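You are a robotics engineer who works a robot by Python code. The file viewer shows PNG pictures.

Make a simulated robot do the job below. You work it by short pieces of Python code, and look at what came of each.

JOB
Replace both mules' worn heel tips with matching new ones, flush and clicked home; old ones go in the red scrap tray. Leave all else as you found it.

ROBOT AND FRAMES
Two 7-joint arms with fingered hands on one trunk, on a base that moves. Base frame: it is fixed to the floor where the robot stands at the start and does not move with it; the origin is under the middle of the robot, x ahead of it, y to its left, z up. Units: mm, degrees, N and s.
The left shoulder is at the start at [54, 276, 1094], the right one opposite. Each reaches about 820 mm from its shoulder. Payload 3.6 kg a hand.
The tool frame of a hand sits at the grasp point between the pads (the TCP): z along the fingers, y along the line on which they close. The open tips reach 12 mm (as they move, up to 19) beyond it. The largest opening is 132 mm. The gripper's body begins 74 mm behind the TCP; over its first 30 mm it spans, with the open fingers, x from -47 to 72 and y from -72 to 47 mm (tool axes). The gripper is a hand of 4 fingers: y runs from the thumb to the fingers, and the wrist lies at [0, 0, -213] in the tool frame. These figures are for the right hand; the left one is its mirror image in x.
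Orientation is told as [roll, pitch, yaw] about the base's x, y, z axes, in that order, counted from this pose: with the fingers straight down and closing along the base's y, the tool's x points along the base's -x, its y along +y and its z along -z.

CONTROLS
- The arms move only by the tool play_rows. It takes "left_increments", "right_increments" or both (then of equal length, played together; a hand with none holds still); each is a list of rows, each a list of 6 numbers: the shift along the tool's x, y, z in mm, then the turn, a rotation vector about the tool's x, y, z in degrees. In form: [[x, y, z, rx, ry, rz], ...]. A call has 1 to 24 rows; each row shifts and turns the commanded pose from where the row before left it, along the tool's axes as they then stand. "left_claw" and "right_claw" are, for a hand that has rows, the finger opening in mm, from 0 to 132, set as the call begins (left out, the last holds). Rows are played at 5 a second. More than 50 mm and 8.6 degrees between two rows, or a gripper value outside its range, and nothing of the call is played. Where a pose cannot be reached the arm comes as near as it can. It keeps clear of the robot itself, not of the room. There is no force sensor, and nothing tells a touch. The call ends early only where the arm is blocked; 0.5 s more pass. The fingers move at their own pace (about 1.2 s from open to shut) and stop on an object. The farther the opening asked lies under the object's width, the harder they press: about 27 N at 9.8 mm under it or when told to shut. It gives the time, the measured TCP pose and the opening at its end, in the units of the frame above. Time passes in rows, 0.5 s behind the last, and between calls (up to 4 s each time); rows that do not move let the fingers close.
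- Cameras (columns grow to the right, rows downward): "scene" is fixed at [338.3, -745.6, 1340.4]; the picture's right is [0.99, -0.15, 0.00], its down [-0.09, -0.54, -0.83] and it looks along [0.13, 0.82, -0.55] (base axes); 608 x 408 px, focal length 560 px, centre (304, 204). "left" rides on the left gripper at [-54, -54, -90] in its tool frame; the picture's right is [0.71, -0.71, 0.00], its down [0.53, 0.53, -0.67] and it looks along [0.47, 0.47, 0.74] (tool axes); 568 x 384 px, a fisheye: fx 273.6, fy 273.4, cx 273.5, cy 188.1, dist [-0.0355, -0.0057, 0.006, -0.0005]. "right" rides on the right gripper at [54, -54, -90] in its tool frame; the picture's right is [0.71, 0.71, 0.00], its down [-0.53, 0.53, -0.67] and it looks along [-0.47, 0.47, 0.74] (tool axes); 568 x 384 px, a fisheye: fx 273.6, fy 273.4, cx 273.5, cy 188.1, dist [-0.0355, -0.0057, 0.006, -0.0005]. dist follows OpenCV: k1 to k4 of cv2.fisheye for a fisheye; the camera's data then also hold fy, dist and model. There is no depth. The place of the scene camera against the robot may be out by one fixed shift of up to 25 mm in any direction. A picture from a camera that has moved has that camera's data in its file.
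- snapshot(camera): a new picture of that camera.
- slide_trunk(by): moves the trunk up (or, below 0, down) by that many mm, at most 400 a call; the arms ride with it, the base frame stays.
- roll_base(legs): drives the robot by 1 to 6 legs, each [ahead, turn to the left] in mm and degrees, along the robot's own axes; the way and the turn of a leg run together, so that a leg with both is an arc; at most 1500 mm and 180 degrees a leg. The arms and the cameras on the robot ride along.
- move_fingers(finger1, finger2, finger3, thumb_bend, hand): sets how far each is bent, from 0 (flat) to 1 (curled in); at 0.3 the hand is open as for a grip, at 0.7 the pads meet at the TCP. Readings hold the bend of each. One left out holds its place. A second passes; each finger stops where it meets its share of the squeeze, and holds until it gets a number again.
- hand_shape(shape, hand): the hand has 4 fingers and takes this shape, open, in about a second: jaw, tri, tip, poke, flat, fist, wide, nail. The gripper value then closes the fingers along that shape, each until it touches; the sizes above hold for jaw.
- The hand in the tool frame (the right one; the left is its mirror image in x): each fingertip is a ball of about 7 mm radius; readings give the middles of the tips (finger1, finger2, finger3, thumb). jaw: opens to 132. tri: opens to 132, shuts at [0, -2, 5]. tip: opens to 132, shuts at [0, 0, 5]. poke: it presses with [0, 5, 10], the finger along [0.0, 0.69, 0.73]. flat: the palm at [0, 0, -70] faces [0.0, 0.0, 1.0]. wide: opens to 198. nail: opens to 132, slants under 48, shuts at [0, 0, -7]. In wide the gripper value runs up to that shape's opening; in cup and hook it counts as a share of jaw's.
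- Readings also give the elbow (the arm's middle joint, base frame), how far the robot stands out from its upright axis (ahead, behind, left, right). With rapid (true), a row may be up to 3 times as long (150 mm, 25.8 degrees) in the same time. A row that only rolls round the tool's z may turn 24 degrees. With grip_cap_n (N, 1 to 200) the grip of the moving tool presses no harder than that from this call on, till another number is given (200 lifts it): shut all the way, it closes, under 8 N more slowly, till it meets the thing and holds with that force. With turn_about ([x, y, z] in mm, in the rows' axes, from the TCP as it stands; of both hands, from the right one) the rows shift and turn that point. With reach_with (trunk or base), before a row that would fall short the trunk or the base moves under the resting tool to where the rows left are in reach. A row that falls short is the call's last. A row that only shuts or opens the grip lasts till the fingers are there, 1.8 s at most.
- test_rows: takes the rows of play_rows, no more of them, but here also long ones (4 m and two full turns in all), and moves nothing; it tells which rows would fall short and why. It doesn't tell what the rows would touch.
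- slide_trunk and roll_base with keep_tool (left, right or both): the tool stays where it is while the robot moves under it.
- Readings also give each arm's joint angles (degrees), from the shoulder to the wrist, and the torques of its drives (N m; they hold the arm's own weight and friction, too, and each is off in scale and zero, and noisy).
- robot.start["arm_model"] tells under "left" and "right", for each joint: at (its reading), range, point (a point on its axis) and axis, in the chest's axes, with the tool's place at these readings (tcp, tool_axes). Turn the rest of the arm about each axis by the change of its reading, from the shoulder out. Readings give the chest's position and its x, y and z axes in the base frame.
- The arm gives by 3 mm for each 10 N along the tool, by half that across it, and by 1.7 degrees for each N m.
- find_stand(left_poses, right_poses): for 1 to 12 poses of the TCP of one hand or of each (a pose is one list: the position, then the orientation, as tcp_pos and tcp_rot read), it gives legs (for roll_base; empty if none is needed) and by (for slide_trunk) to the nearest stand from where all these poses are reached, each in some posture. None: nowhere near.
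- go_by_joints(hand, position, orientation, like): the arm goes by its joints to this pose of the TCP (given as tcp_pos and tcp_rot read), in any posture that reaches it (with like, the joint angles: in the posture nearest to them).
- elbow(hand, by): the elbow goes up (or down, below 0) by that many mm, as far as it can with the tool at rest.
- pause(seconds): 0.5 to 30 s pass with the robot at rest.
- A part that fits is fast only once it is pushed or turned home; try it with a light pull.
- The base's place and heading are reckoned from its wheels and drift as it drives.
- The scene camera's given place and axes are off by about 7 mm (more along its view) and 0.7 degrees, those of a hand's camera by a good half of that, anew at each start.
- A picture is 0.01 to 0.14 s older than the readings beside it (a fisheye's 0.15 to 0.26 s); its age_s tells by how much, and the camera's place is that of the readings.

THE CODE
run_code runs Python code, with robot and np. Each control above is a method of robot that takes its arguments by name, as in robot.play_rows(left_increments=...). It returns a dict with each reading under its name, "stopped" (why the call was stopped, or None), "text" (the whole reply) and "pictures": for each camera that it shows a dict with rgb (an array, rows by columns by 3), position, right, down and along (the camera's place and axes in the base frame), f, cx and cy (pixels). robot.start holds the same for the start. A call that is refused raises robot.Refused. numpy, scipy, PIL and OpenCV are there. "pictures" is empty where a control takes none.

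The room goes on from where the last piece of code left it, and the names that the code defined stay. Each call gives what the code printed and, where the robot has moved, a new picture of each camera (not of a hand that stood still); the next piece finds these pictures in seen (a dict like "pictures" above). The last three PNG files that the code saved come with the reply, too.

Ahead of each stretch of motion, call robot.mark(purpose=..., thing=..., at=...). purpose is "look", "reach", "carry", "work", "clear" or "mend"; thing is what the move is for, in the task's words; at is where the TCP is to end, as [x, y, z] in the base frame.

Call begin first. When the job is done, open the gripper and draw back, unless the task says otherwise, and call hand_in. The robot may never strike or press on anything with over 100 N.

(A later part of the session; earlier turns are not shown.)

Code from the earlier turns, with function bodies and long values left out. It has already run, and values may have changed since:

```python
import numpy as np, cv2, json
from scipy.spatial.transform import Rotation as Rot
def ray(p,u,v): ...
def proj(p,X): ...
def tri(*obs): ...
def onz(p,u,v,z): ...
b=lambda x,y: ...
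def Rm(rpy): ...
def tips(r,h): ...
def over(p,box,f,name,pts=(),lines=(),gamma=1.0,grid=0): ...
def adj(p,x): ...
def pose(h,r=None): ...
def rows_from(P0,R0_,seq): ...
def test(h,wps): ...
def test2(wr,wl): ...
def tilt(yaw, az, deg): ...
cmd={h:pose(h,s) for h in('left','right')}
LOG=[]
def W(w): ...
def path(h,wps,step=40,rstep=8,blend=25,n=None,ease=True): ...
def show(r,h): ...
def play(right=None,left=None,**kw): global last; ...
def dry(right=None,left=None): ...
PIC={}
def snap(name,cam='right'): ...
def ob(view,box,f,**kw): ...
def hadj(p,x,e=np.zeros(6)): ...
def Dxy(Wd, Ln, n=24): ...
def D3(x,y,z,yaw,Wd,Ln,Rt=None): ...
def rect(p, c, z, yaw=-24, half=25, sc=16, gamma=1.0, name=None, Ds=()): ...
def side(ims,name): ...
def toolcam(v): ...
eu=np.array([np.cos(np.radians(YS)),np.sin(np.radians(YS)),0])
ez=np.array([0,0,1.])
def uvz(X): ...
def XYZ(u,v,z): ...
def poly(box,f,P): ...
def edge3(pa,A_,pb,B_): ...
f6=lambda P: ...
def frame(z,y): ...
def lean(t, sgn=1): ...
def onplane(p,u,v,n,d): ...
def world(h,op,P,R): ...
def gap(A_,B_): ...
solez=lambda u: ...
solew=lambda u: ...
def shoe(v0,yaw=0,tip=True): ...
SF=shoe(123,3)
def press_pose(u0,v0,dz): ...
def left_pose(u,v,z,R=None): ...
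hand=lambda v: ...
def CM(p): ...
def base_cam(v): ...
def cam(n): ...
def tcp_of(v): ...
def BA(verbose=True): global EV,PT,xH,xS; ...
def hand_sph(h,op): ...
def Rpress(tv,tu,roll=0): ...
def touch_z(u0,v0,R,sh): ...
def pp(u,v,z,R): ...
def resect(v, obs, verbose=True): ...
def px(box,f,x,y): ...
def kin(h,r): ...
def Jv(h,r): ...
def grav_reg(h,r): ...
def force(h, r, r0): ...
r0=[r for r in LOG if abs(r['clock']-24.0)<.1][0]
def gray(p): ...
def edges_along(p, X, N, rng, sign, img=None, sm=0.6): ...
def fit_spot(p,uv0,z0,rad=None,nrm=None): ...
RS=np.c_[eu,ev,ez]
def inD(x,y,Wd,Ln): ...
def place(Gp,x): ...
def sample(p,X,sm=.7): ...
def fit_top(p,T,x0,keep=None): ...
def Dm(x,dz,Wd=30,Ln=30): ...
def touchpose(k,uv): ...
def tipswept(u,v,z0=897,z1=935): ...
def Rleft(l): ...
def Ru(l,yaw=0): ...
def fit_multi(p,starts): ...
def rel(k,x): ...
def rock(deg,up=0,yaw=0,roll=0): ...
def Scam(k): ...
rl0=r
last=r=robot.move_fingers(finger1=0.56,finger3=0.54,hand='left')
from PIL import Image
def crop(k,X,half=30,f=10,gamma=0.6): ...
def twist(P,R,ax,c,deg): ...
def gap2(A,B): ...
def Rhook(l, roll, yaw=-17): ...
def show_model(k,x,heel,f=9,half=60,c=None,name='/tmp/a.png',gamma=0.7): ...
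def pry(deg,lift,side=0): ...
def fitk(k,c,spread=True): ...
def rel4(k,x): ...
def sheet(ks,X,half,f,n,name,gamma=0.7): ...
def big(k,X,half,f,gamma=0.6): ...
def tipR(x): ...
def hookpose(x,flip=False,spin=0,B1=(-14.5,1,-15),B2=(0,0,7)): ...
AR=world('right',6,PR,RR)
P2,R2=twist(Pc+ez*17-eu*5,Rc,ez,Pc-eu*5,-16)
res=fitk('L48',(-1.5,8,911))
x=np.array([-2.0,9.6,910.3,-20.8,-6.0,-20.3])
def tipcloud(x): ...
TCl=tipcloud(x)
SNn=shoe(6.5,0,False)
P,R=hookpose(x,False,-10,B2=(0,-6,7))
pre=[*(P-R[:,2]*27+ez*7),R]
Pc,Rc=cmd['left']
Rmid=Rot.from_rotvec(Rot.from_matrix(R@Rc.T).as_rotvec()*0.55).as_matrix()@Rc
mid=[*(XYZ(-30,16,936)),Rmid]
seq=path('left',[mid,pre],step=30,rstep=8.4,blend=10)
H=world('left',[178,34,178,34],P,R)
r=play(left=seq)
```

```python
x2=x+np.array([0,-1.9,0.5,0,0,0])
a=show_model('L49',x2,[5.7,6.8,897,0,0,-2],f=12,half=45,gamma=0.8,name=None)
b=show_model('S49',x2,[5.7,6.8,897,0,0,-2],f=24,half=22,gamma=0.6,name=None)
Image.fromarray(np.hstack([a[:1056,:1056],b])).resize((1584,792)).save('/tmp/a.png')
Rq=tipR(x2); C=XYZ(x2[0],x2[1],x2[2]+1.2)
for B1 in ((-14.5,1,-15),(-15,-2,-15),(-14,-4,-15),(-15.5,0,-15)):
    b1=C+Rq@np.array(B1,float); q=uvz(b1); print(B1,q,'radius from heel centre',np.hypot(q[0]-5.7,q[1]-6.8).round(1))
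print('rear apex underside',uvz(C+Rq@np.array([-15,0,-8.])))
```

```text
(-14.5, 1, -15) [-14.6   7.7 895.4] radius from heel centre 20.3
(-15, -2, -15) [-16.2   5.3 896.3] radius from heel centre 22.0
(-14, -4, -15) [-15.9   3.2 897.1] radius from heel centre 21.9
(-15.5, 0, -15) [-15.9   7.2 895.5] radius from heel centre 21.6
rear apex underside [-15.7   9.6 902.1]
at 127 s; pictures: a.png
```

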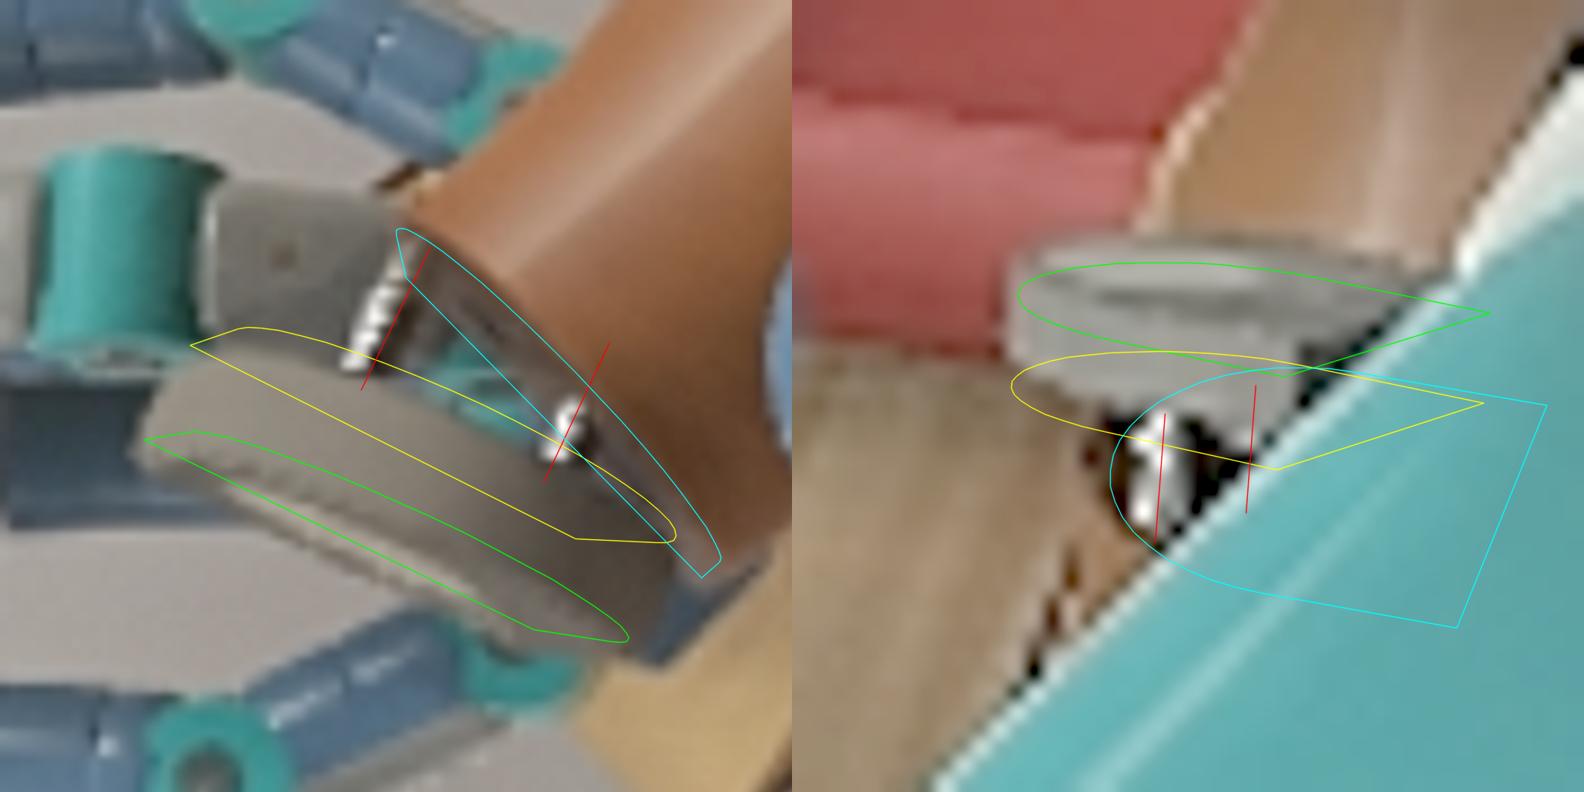

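```python
P,R=hookpose(x2,False,-10,B1=(-15,-2,-15),B2=(0,-7,7)); PH,RHk=P,R
Pt,_=tcp_of('L49'); bias=Pt-cmd['left'][0]; print('bias',RS.T@bias, uvz(P))
Pd=P-bias
robot.mark(purpose='mend',thing='worn heel tip of the near mule (levering pinch)',at=[float(v) for v in P])
seq=path('left',[[*(Pd-R[:,2]*12),R],[*Pd,R]],step=7,rstep=8,blend=3)
for s in seq:
    H=world('left',[178,34,178,34],s[0]+bias,s[1]); print(uvz(s[0]),gap2(H,AR)[0],gap2(H,tipcloud(x2))[0],gap2(H,SNn)[0],gap2(H,SF)[0])
print(dry(left=seq))
r=play(left=seq,left_claw=34)
print('L',force('left',r,rl0))
snap('L50','left'); snap('S50','scene')
def rel4(k,x,r_=None):
    Pt,Rt_=tcp_of(k); r_=LOG[-1] if r_ is None else r_
    h='left' if k[0]=='L' else 'right'
    Xw=Pt+np.array(r_[h+'_fingertips'])@Rt_.T
    return np.round((Xw-XYZ(x[0],x[1],x[2]+1.2))@tipR(x),1)
print(rel4('L50',x2))
a=show_model('L50',x2,[5.7,6.8,897,0,0,-2],f=8,half=66,gamma=0.8,name=None)
b=show_model('S50',None,None,f=16,half=33,gamma=0.6,name=None)
Image.fromarray(np.hstack([a,b])).resize((1584,792)).save('/tmp/a.png')
```

```text
bias [-1.003761   -1.20888772 -0.15544251] [-14.3   7.3 910.4]
[-33.   22.  924.6] 52.7 18.5 26.2 6.0
[-28.9  19.1 920.9] 46.8 14.7 21.3 1.3
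[-24.8  16.3 917.2] 40.9 11.7 16.5 1.1
[-20.4  13.2 914.1] 35.1 9.8 11.6 2.7
[-15.7  10.1 911.8] 29.2 9.1 6.7 5.4
[-13.3   8.5 910.6] 26.3 8.9 4.1 7.0
True
t 128.6 stopped None
left pos [477.5, -111.9, 908.9] rot [67.4, -10.4, -143.3] open 28.1 cmd [ 484.6 -116.1  910.6]
  tips [[-96.8, 0.5, -9.7], [0.2, 5.1, -5.0], [96.3, 0.8, -8.8], [-0.6, -23.3, 5.4]] bend [0.05, 0.75, 0.06, 0.6]
  q [76.7, 30.4, -76.6, 106.7, -160.6, 37.6, -103.7] tq [13.02, 1.47, 8.43, -1.87, -1.84, -0.35, 0.0] elbow [350.6, 342.2, 1018.6]
L [14.3 -5.8  2. ]
[[-40.4 -99.2  -7.5]
 [-19.8  -5.2   6. ]
 [-11.3  90.1  16.9]
 [-27.   -1.1 -23.1]]
at 129 s; pictures: scene, left, a.png
```

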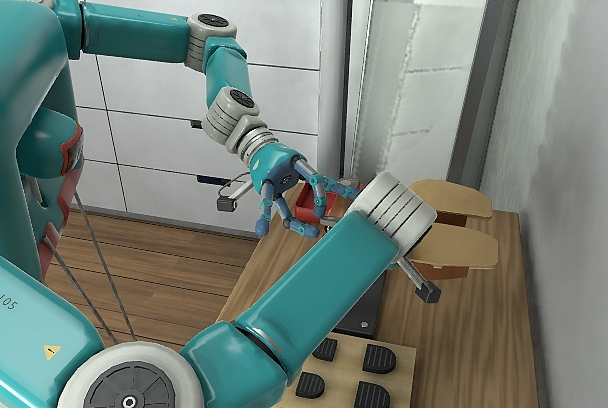

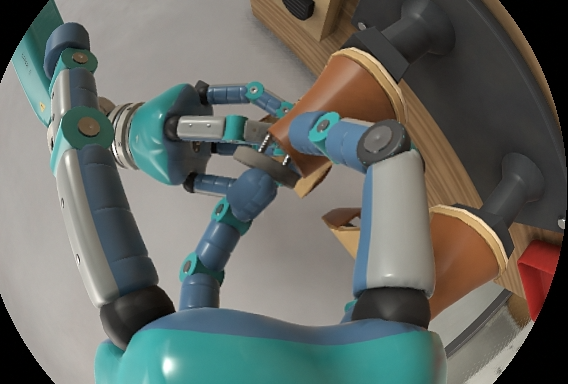

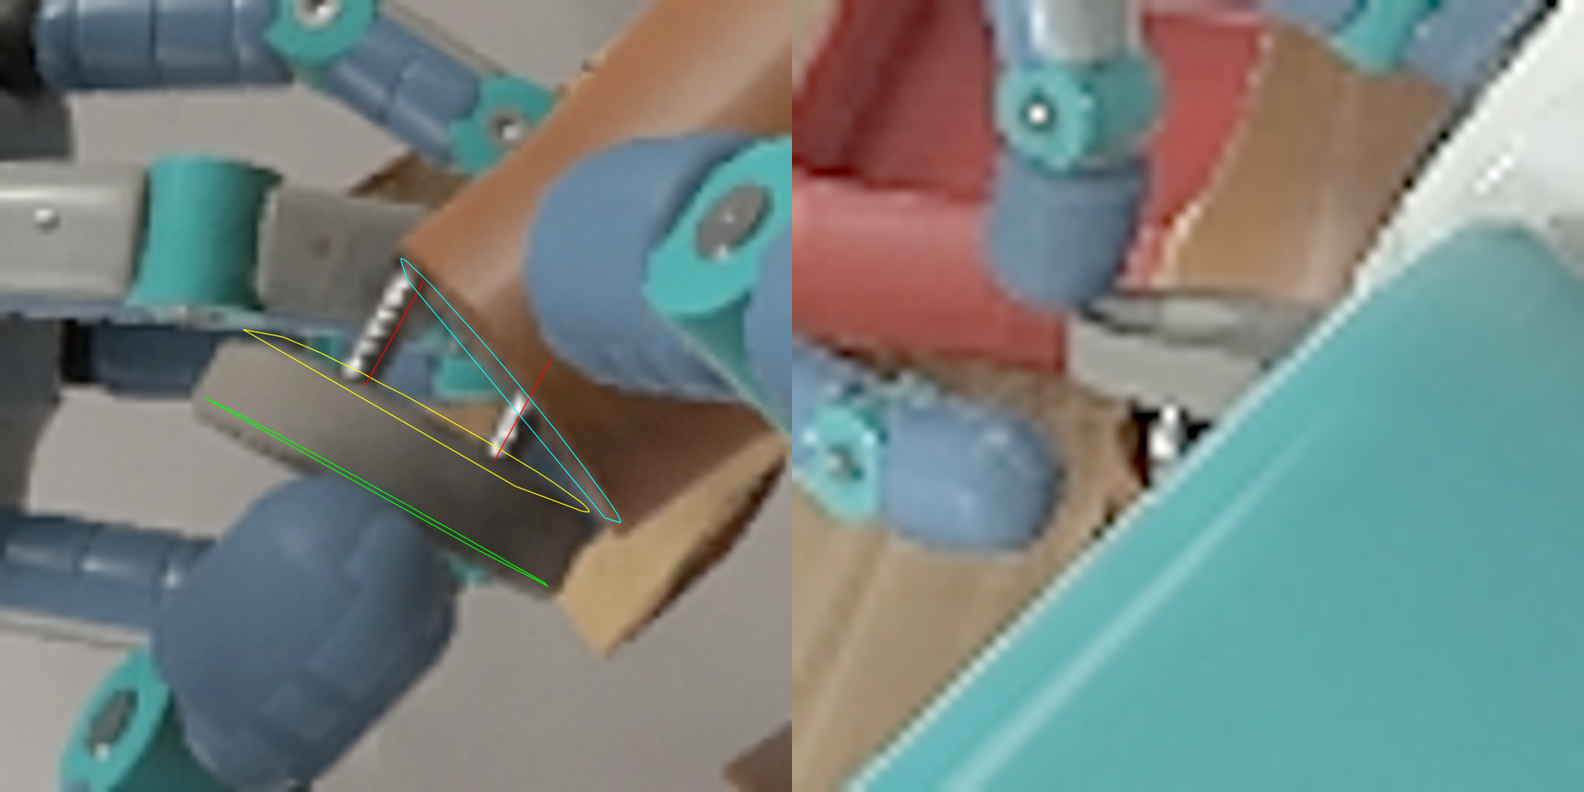

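```python
Pb=Pd-R[:,2]*13+R[:,1]*3
robot.mark(purpose='mend',thing='worn heel tip of the near mule (free the caught finger)',at=[float(v) for v in Pb])
r=play(left=path('left',[[*Pb,R]],step=7))
print('L',force('left',r,rl0))
snap('L51','left'); snap('S51','scene')
print(rel4('L51',x2))
a=show_model('L51',x2,[5.7,6.8,897,0,0,-2],f=8,half=66,gamma=0.8,name=None)
b=show_model('S51',None,None,f=16,half=33,gamma=0.6,name=None)
Image.fromarray(np.hstack([a,b])).resize((1584,792)).save('/tmp/a.png')
```

```text
t 129.6 stopped None
left pos [476.9, -107.0, 919.4] rot [67.6, -10.2, -143.3] open 33.7 cmd [ 479.3 -106.6  918.3]
  tips [[-96.8, 0.5, -9.7], [-1.1, 23.9, 7.0], [96.3, 0.8, -8.8], [-0.6, -23.3, 5.4]] bend [0.05, 0.59, 0.06, 0.6]
  q [77.3, 31.9, -76.2, 108.7, -160.0, 38.1, -103.6] tq [11.27, 3.23, 6.41, 1.02, -0.4, -0.3, -0.02] elbow [352.5, 346.8, 1021.4]
L [-3.   2.6  2.6]
[[-42.7 -98.9   2.9]
 [ -2.3 -10.3  24.9]
 [-13.8  90.4  27.7]
 [-29.4  -0.8 -12.5]]
at 130 s; pictures: scene, left, a.png
```

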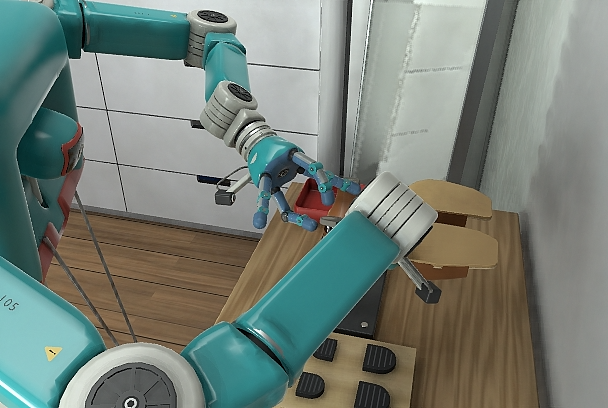

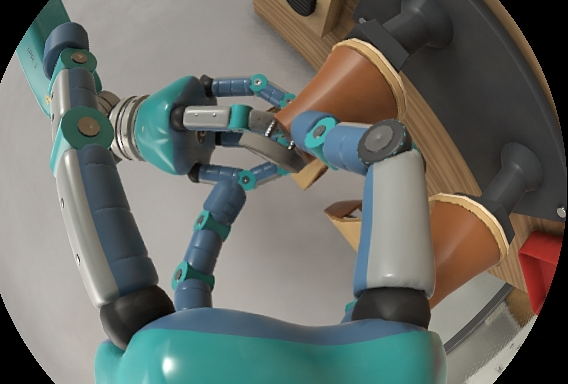

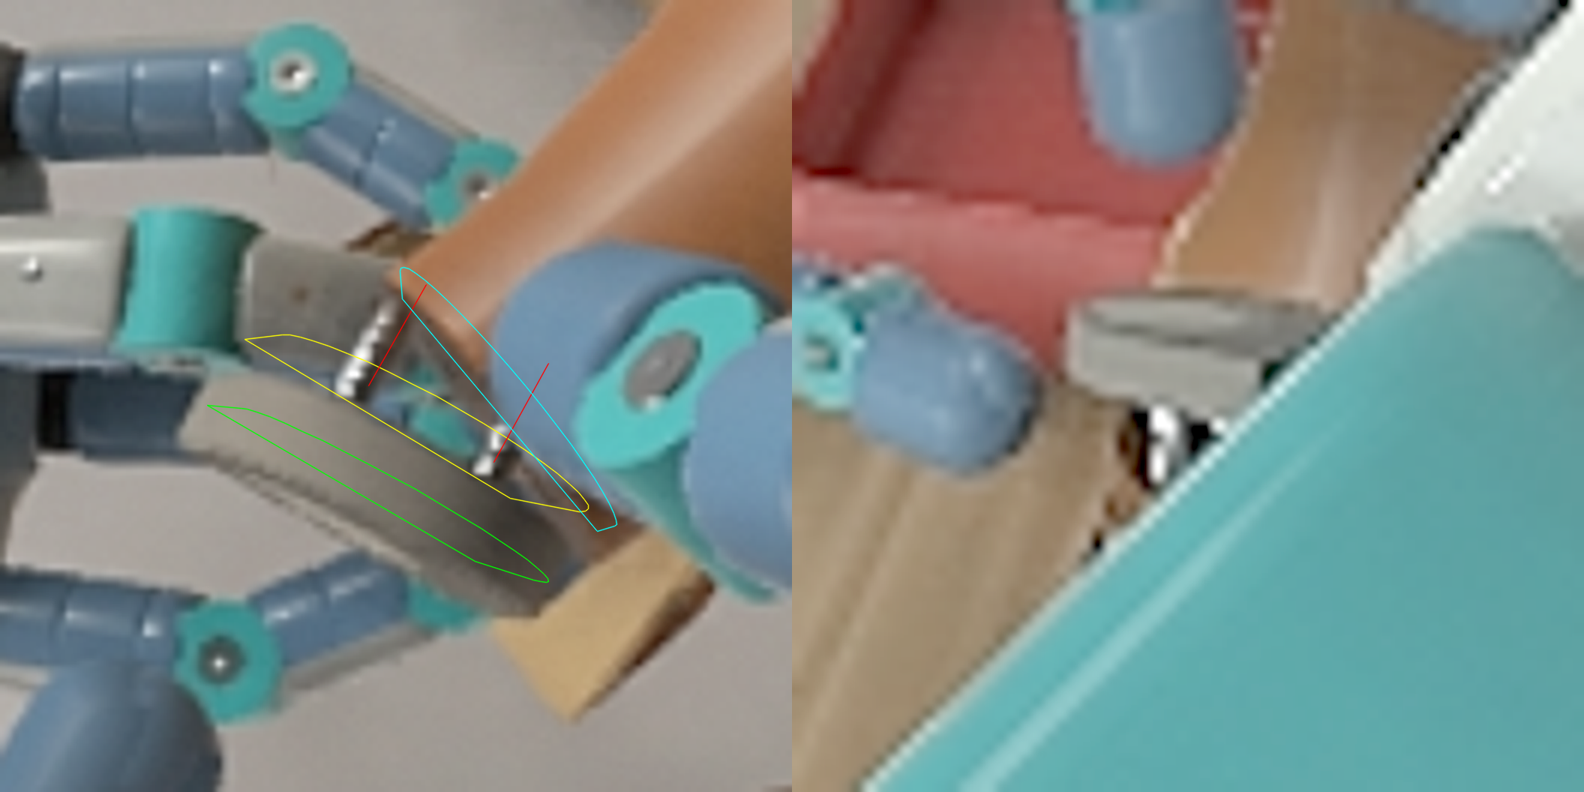

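```python
robot.mark(purpose='mend',thing='worn heel tip of the near mule (levering pinch)',at=[float(v) for v in P])
r=play(left=path('left',[[*(Pd+ez*0.5),R]],step=6))
print('L',force('left',r,rl0))
snap('L52','left'); snap('S52','scene')
print(rel4('L52',x2))
a=show_model('L52',x2,[5.7,6.8,897,0,0,-2],f=8,half=66,gamma=0.8,name=None)
b=show_model('S52',None,None,f=16,half=33,gamma=0.6,name=None)
Image.fromarray(np.hstack([a,b])).resize((1584,792)).save('/tmp/a.png')
```

```text
t 130.8 stopped None
left pos [483.9, -116.0, 910.8] rot [67.6, -10.2, -143.3] open 33.7 cmd [ 484.6 -116.1  911.1]
  tips [[-96.8, 0.5, -9.7], [-1.1, 23.9, 7.0], [96.3, 0.8, -8.8], [-0.6, -23.3, 5.4]] bend [0.05, 0.59, 0.05, 0.6]
  q [77.1, 29.9, -76.6, 105.5, -160.4, 37.0, -104.0] tq [10.99, 1.87, 5.98, 1.31, -0.49, -0.33, -0.02] elbow [354.0, 333.3, 1017.1]
L [-1.2  0.3  1.2]
[[-33.5 -98.2  -7.5]
 [  7.   -9.6  14.7]
 [ -4.5  91.1  17.5]
 [-20.1  -0.1 -22.8]]
at 131 s; pictures: scene, left, a.png
```

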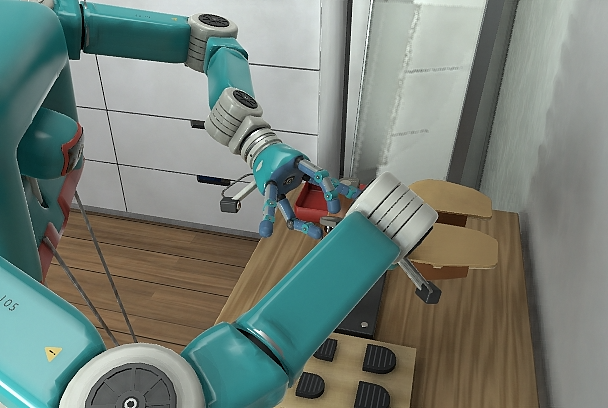

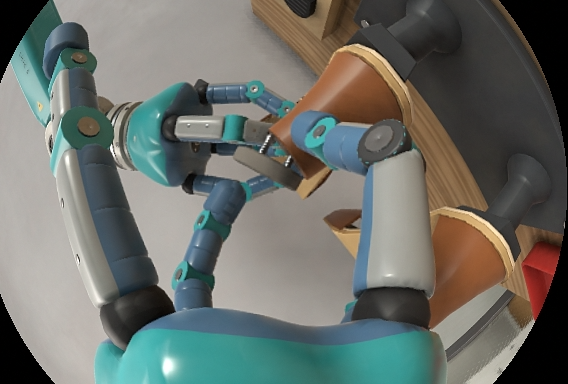

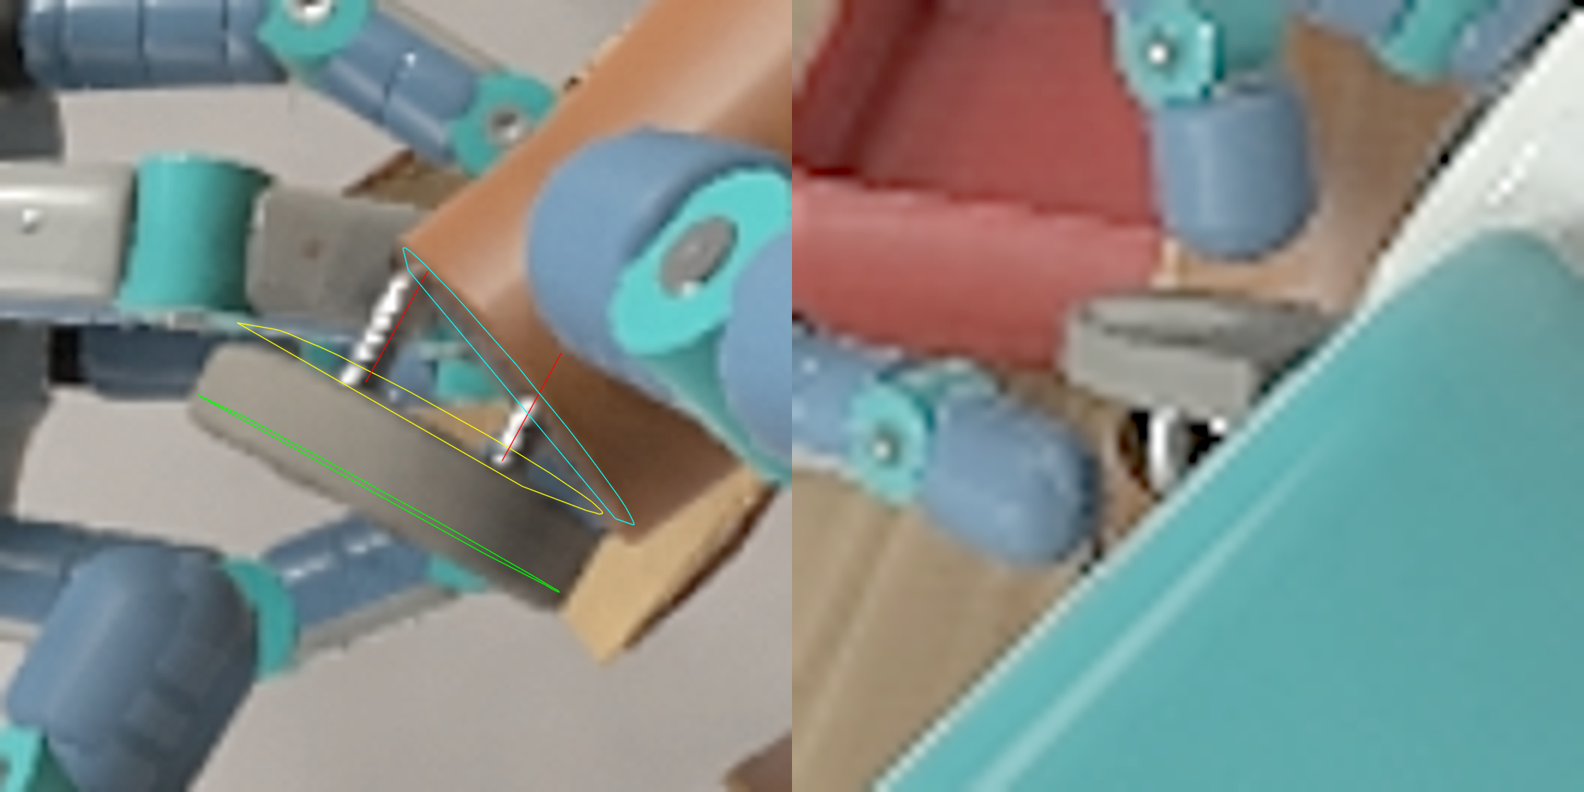

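```python
robot.mark(purpose='mend',thing='worn heel tip of the near mule (lever it out)',at=[float(v) for v in P])
r=robot.play_rows(left_increments=[[0,0,0,0,0,0]],left_claw=0); LOG.append(r); show(r,'left')
print('L',force('left',r,rl0),'R',force('right',r,r0))
snap('L53','left'); snap('S53','scene')
print(rel4('L53',x2))
a=show_model('L53',x2,[5.7,6.8,897,0,0,-2],f=8,half=66,gamma=0.8,name=None)
b=show_model('S53',None,None,f=16,half=33,gamma=0.6,name=None)
Image.fromarray(np.hstack([a,b])).resize((1584,792)).save('/tmp/a.png')
```

```text
t 133.6 stopped None
Traceback (most recent call last):
  File "code126", line 3, in <module>
    r=robot.play_rows(left_increments=[[0,0,0,0,0,0]],left_claw=0); LOG.append(r); show(r,'left')
                                                                                   ~~~~^^^^^^^^^^
  File "code7", line 22, in show
    print(k,'pos',r[k+'_tcp_pos'],'rot',r[k+'_tcp_rot'],'open',r[k+'_opening'],'cmd',cmd[k][0].round(1))
                  ~^^^^^^^^^^^^^^
KeyError: 'l_tcp_pos'
at 134 s; pictures: scene, left
```

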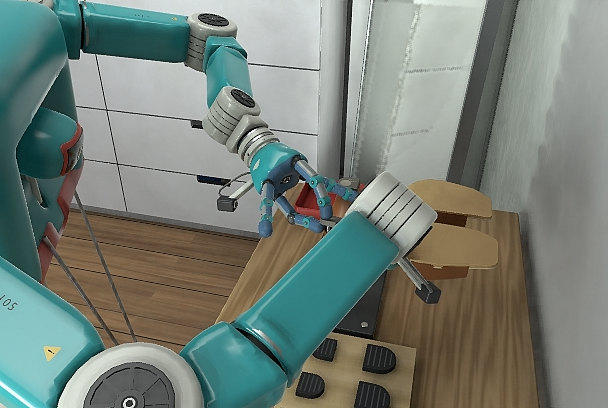

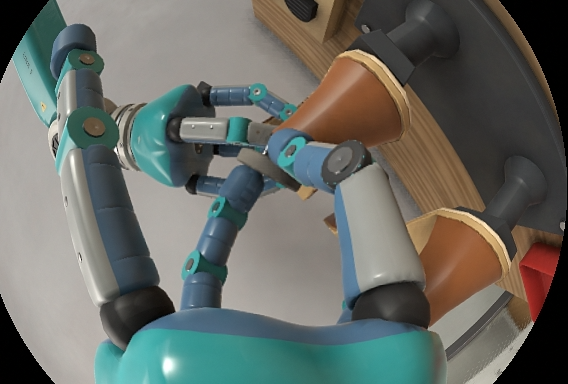

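```python
last=r if not isinstance(last,dict) or 'left' not in last else last
show(r,['left'])
print('L',force('left',r,rl0),'R',force('right',r,r0))
snap('L53','left'); snap('S53','scene')
print(rel4('L53',x2))
a=show_model('L53',x2,[5.7,6.8,897,0,0,-2],f=8,half=66,gamma=0.8,name=None)
b=show_model('S53',None,None,f=16,half=33,gamma=0.6,name=None)
Image.fromarray(np.hstack([a,b])).resize((1584,792)).save('/tmp/a.png')
print(type(last), list(last.keys())[:5])
```

```text
t 133.6 stopped None
left pos [479.9, -115.8, 912.0] rot [67.3, -10.6, -143.4] open 5.3 cmd [ 484.6 -116.1  911.1]
  tips [[-91.1, -0.1, -5.5], [-0.4, 10.6, 5.2], [90.8, 0.3, -5.0], [0.5, -11.0, 7.1]] bend [0.11, 0.67, 0.11, 0.69]
  q [77.1, 30.1, -76.6, 106.3, -160.1, 37.1, -103.8] tq [11.78, 3.48, 7.31, -2.41, -1.45, 0.35, -0.22] elbow [351.0, 335.7, 1017.4]
L [11.  -1.2  0.7] R [ 18.9  -0.7 -22.7]
[[-32.9 -96.   -8.3]
 [ -4.9  -9.5   5.5]
 [ -5.5  82.4  14.2]
 [-15.1  -4.7 -13. ]]
<class 'dict'> ['stopped', 'text', 'clock', 'left_tcp_pos', 'left_tcp_rot']
at 134 s; pictures: a.png
```

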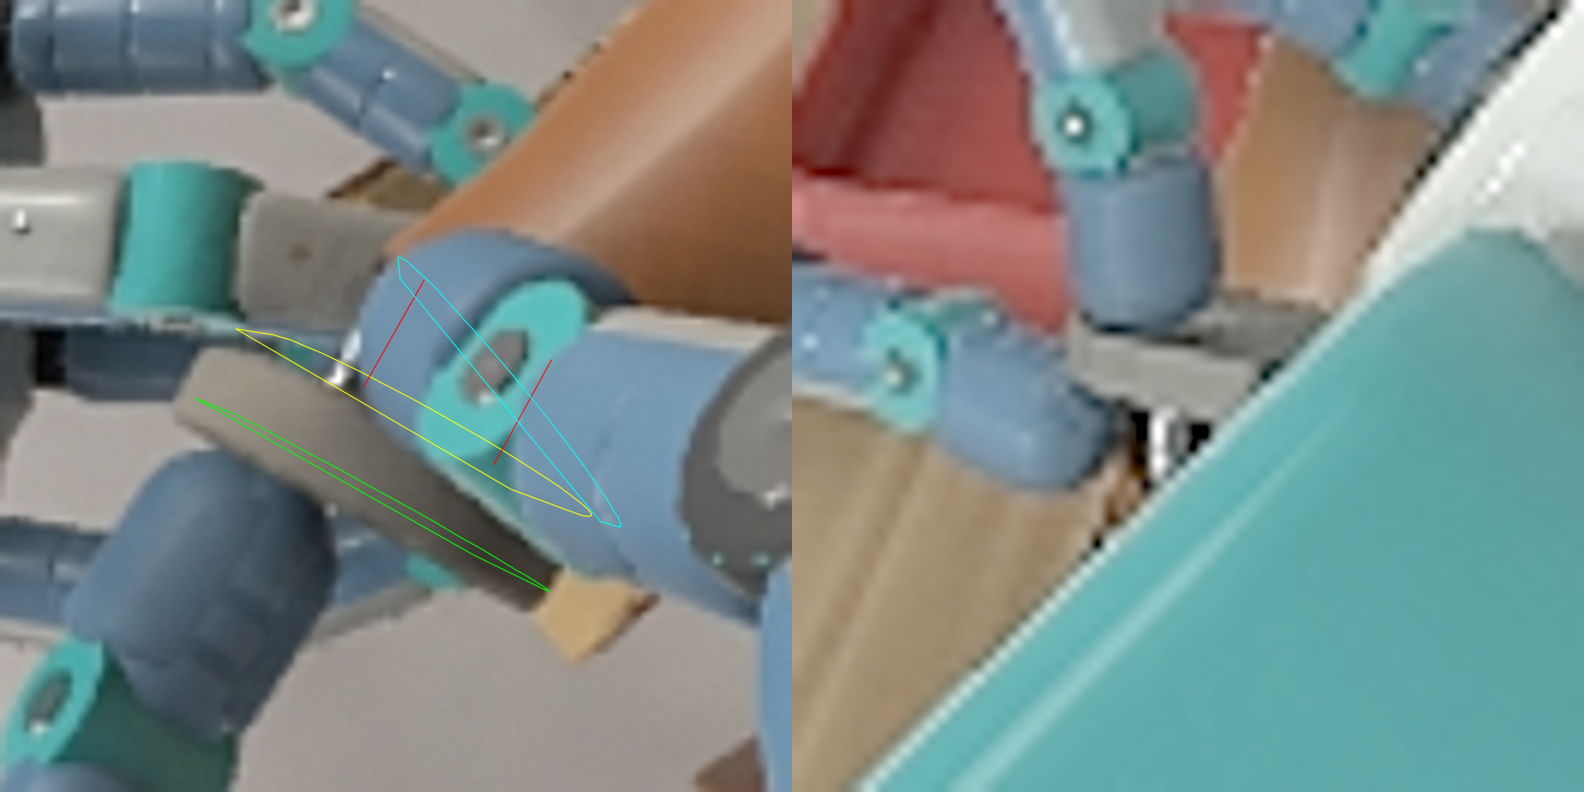

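```python
Pc0,Rc0=cmd['left']; Pm=np.array(r['left_tcp_pos'])
axl=RS@np.array([np.cos(np.radians(50)),np.sin(np.radians(50)),0.]); cN=XYZ(-2,-5,897)
def lev(deg,lift):
    P2,R2=twist(Pc0,Rc0,axl,cN+(Pc0-Pm),deg)
    return [*(P2+ez*lift),R2]
w=[lev(6,3),lev(12,6),lev(18,8)]
print([uvz(np.array(q[:3])) for q in w])
seq=path('left',w,step=5,rstep=5,blend=0)
print(len(seq),[gap2(world('left',[160,8,160,8],s[0],s[1]),AR)[0] for s in seq],dry(left=seq))
robot.mark(purpose='mend',thing='worn heel tip of the near mule (lever it out)',at=[float(v) for v in w[-1][:3]])
r=play(left=seq)
print('L',force('left',r,rl0),'R',force('right',r,r0),uvz(r['left_tcp_pos']),uvz(r['right_tcp_pos']))
snap('L54','left'); snap('S54','scene')
print(rel4('L54',x2))
a=show_model('L54',x2,[5.7,6.8,897,0,0,-2],f=8,half=66,gamma=0.8,name=None)
b=show_model('S54',None,None,f=16,half=33,gamma=0.6,name=None)
Image.fromarray(np.hstack([a,b])).resize((1584,792)).save('/tmp/a.png')
```

```text
[array([-12. ,   7.4, 916.1]), array([-10.6,   6.2, 920.9]), array([ -9. ,   4.9, 924.4])]
5 [27.0, 25.7, 24.6, 23.4, 22.8] True
t 135.2 stopped None
left pos [484.9, -118.1, 922.5] rot [49.7, -7.1, -140.4] open 5.5 cmd [ 487.1 -121.2  924.4]
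  tips [[-81.9, -0.4, 1.2], [-0.1, 6.4, 1.7], [81.0, 0.2, 0.8], [-1.3, -14.7, 9.1]] bend [0.22, 0.72, 0.22, 0.69]
  q [96.5, 28.6, -84.7, 99.8, -126.1, 40.8, -115.2] tq [15.3, 3.7, 9.47, -3.42, -2.05, -1.24, -0.33] elbow [368.8, 296.0, 1118.6]
L [11.4 -4.9  5.1] R [ 20.   -0.4 -23.8] [-12.2   6.8 922.5] [ 58.9   2.2 884.7]
[[-16.1 -87.8  -7.2]
 [ -1.8  -9.3  12.3]
 [  1.5  71.   24.9]
 [-13.5  -5.6  -6.4]]
at 135 s; pictures: scene, left, a.png
```

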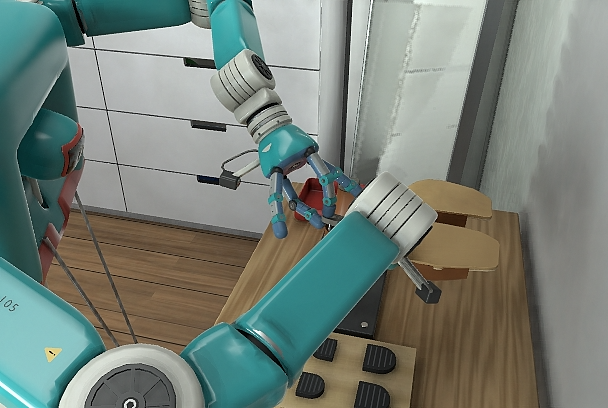

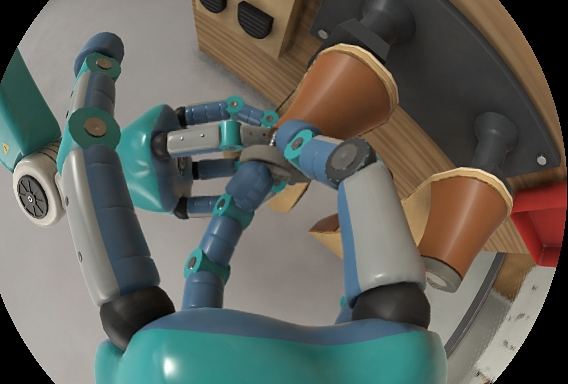

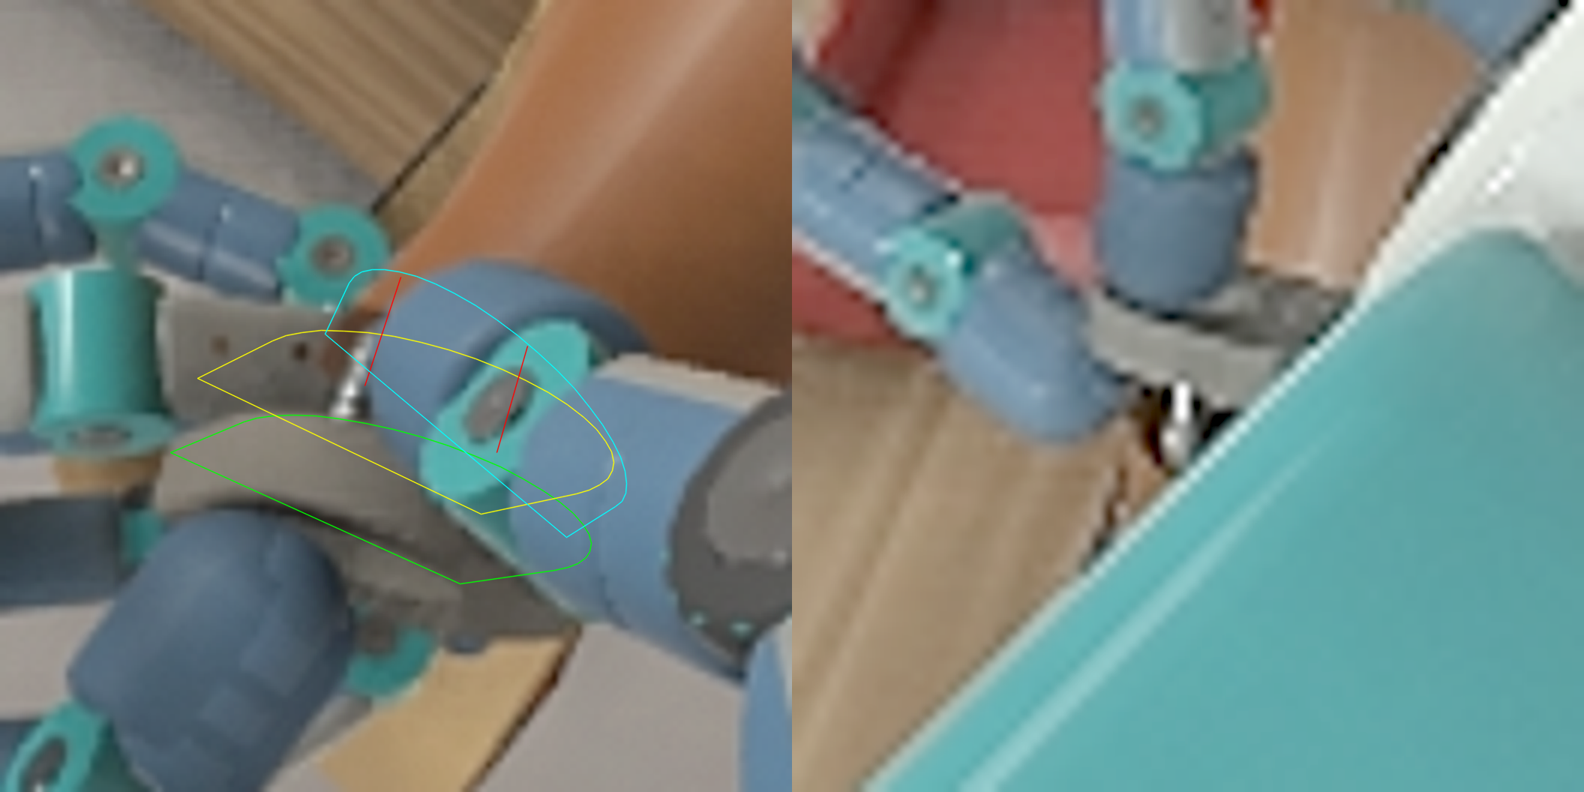

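```python
def moved(x,axis,c,deg,d=(0,0,0)):
    Q=Rot.from_rotvec(axis*np.radians(deg)).as_matrix()
    C=c+Q@(XYZ(*x[:3])-c)+RS@np.array(d,float); Rq=Q@tipR(x)
    return np.r_[RS.T@(C-XYZ(0,0,0)),np.degrees(Rot.from_matrix(RS.T@Rq).as_rotvec())]
x3=moved(x2+np.array([0,0,1,0,0,0]),RS@np.array([np.cos(np.radians(65)),np.sin(np.radians(65)),0.]),XYZ(0,-4,897),13,(0,0,2.5))
print(np.round(x3,1)); print(rel4('L54',x3))
a=show_model('L54',x3,[5.7,6.8,897,0,0,-2],f=12,half=44,gamma=0.7,name=None,c=XYZ(-5,5,910))
b=show_model('S54',x3,[5.7,6.8,897,0,0,-2],f=24,half=22,gamma=0.6,name=None)
Image.fromarray(np.hstack([a,b])).resize((1584,792)).save('/tmp/a.png')
Image.fromarray(np.hstack([crop('S52',XYZ(-2,2,900),22,18,0.6),crop('S54',XYZ(-2,2,900),22,18,0.6)])).save('/tmp/b.png')
```

```text
[  1.2   6.2 915.4 -17.3   6.5 -18.3]
[[-23.8 -84.8 -13.6]
 [ -8.2  -6.9   7.3]
 [ -1.8  73.3  19.1]
 [-15.4  -3.  -13.5]]
at 135 s; pictures: a.png, b.png
```

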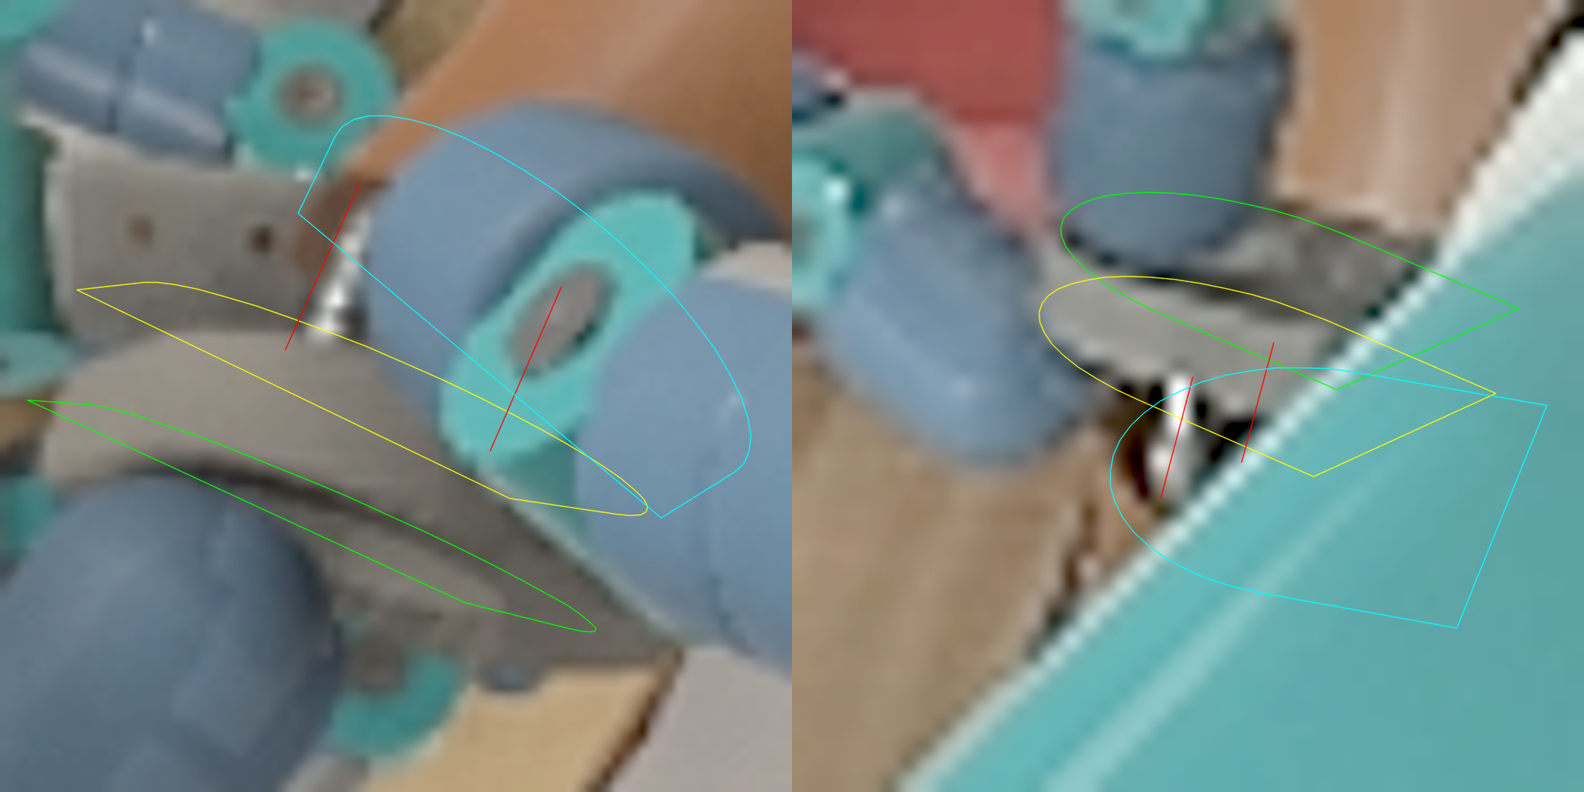

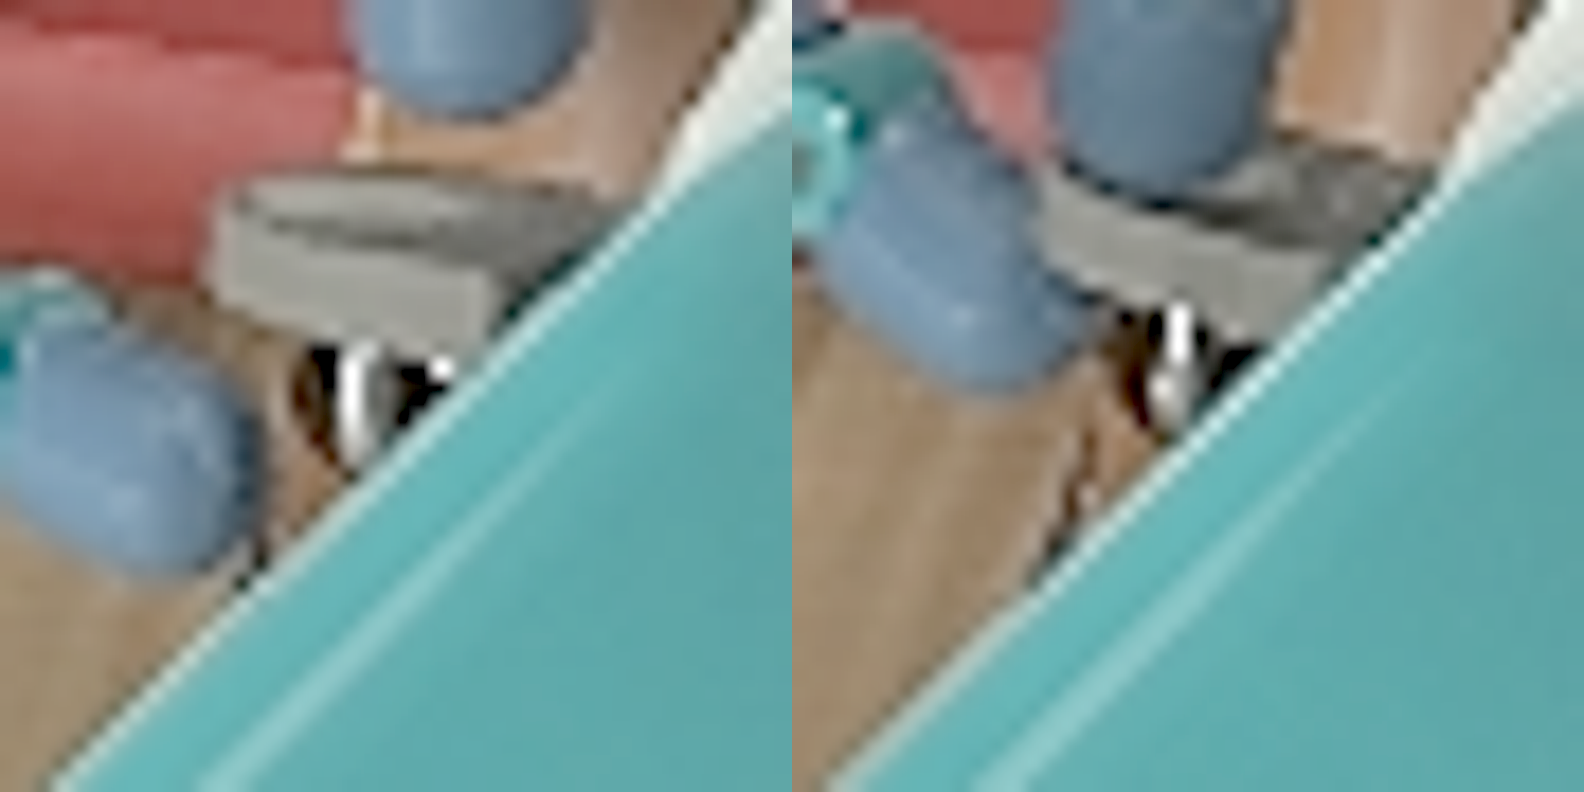

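```python
w=[lev(22,11.5),lev(26,15)]
print([uvz(np.array(q[:3])) for q in w])
seq=path('left',w,step=3.5,rstep=4,blend=0)
print(len(seq),[gap2(world('left',[160,8,160,8],s[0],s[1]),AR)[0] for s in seq],dry(left=seq))
robot.mark(purpose='mend',thing='worn heel tip of the near mule (lever it out)',at=[float(v) for v in w[-1][:3]])
r=play(left=seq)
print('L',force('left',r,rl0),'R',force('right',r,r0),uvz(r['left_tcp_pos']),uvz(r['right_tcp_pos']))
snap('L55','left'); snap('S55','scene')
a=show_model('L55',None,[5.7,6.8,897,0,0,-2],f=8,half=66,gamma=0.8,name=None)
b=show_model('S55',None,[5.7,6.8,897,0,0,-2],f=16,half=33,gamma=0.6,name=None)
Image.fromarray(np.hstack([a,b])).resize((1584,792)).save('/tmp/a.png')
```

```text
[array([ -7.9,   3.9, 928.9]), array([ -6.7,   3. , 933.2])]
4 [22.7, 22.7, 22.9, 23.0] True
t 136.7 stopped None
left pos [484.4, -124.0, 930.1] rot [41.5, -4.8, -139.7] open 3.6 cmd [ 488.4 -123.8  933.2]
  tips [[-77.2, 0.3, 3.4], [0.0, 0.0, -0.9], [76.6, 0.2, 3.3], [0.4, -7.6, 5.3]] bend [0.26, 0.75, 0.27, 0.7]
  q [102.8, 25.8, -86.1, 93.8, -109.2, 44.5, -125.7] tq [15.16, 6.46, 9.37, -4.3, -1.76, -0.9, -0.12] elbow [363.0, 269.7, 1147.3]
L [6.4 0.3 7.9] R [ 19.   -0.8 -24.8] [-10.3   1.2 930.1] [ 59.4   2.  886.6]
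at 137 s; pictures: scene, left, a.png
```

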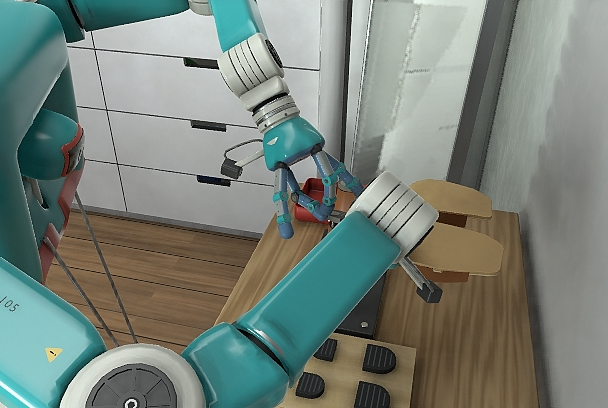

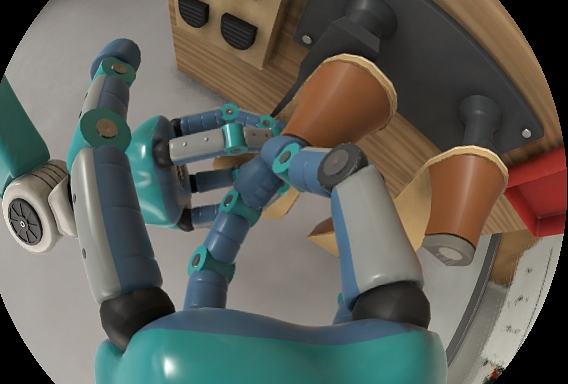

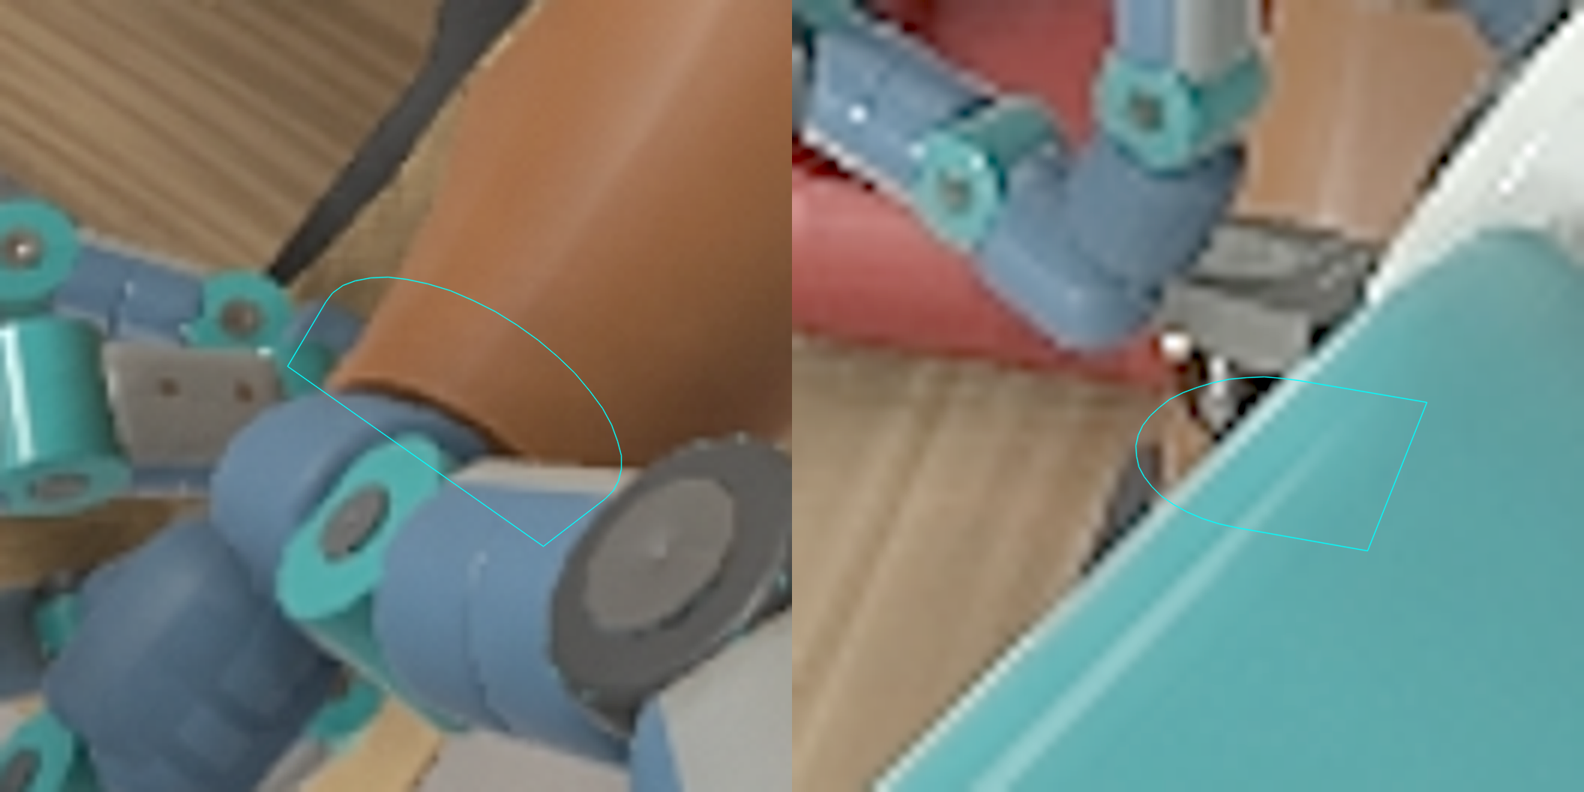

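```python
snap('v55','right')
Image.fromarray(PIC['L55']['rgb']).resize((1420,960),Image.BICUBIC).save('/tmp/a.png')
Image.fromarray(np.vstack([np.array(Image.fromarray(PIC[k]['rgb']).resize((994,672),Image.BICUBIC)) for k in ('v43','v55')])).save('/tmp/b.png')
ims=[np.array(Image.fromarray(PIC[k]['rgb']).crop((270,150,520,310)).resize((1000,640),Image.BICUBIC)) for k in ('S52','S55')]
Image.fromarray(np.vstack(ims)).save('/tmp/c.png')
```

```text
at 137 s; pictures: a.png, b.png, c.png
```

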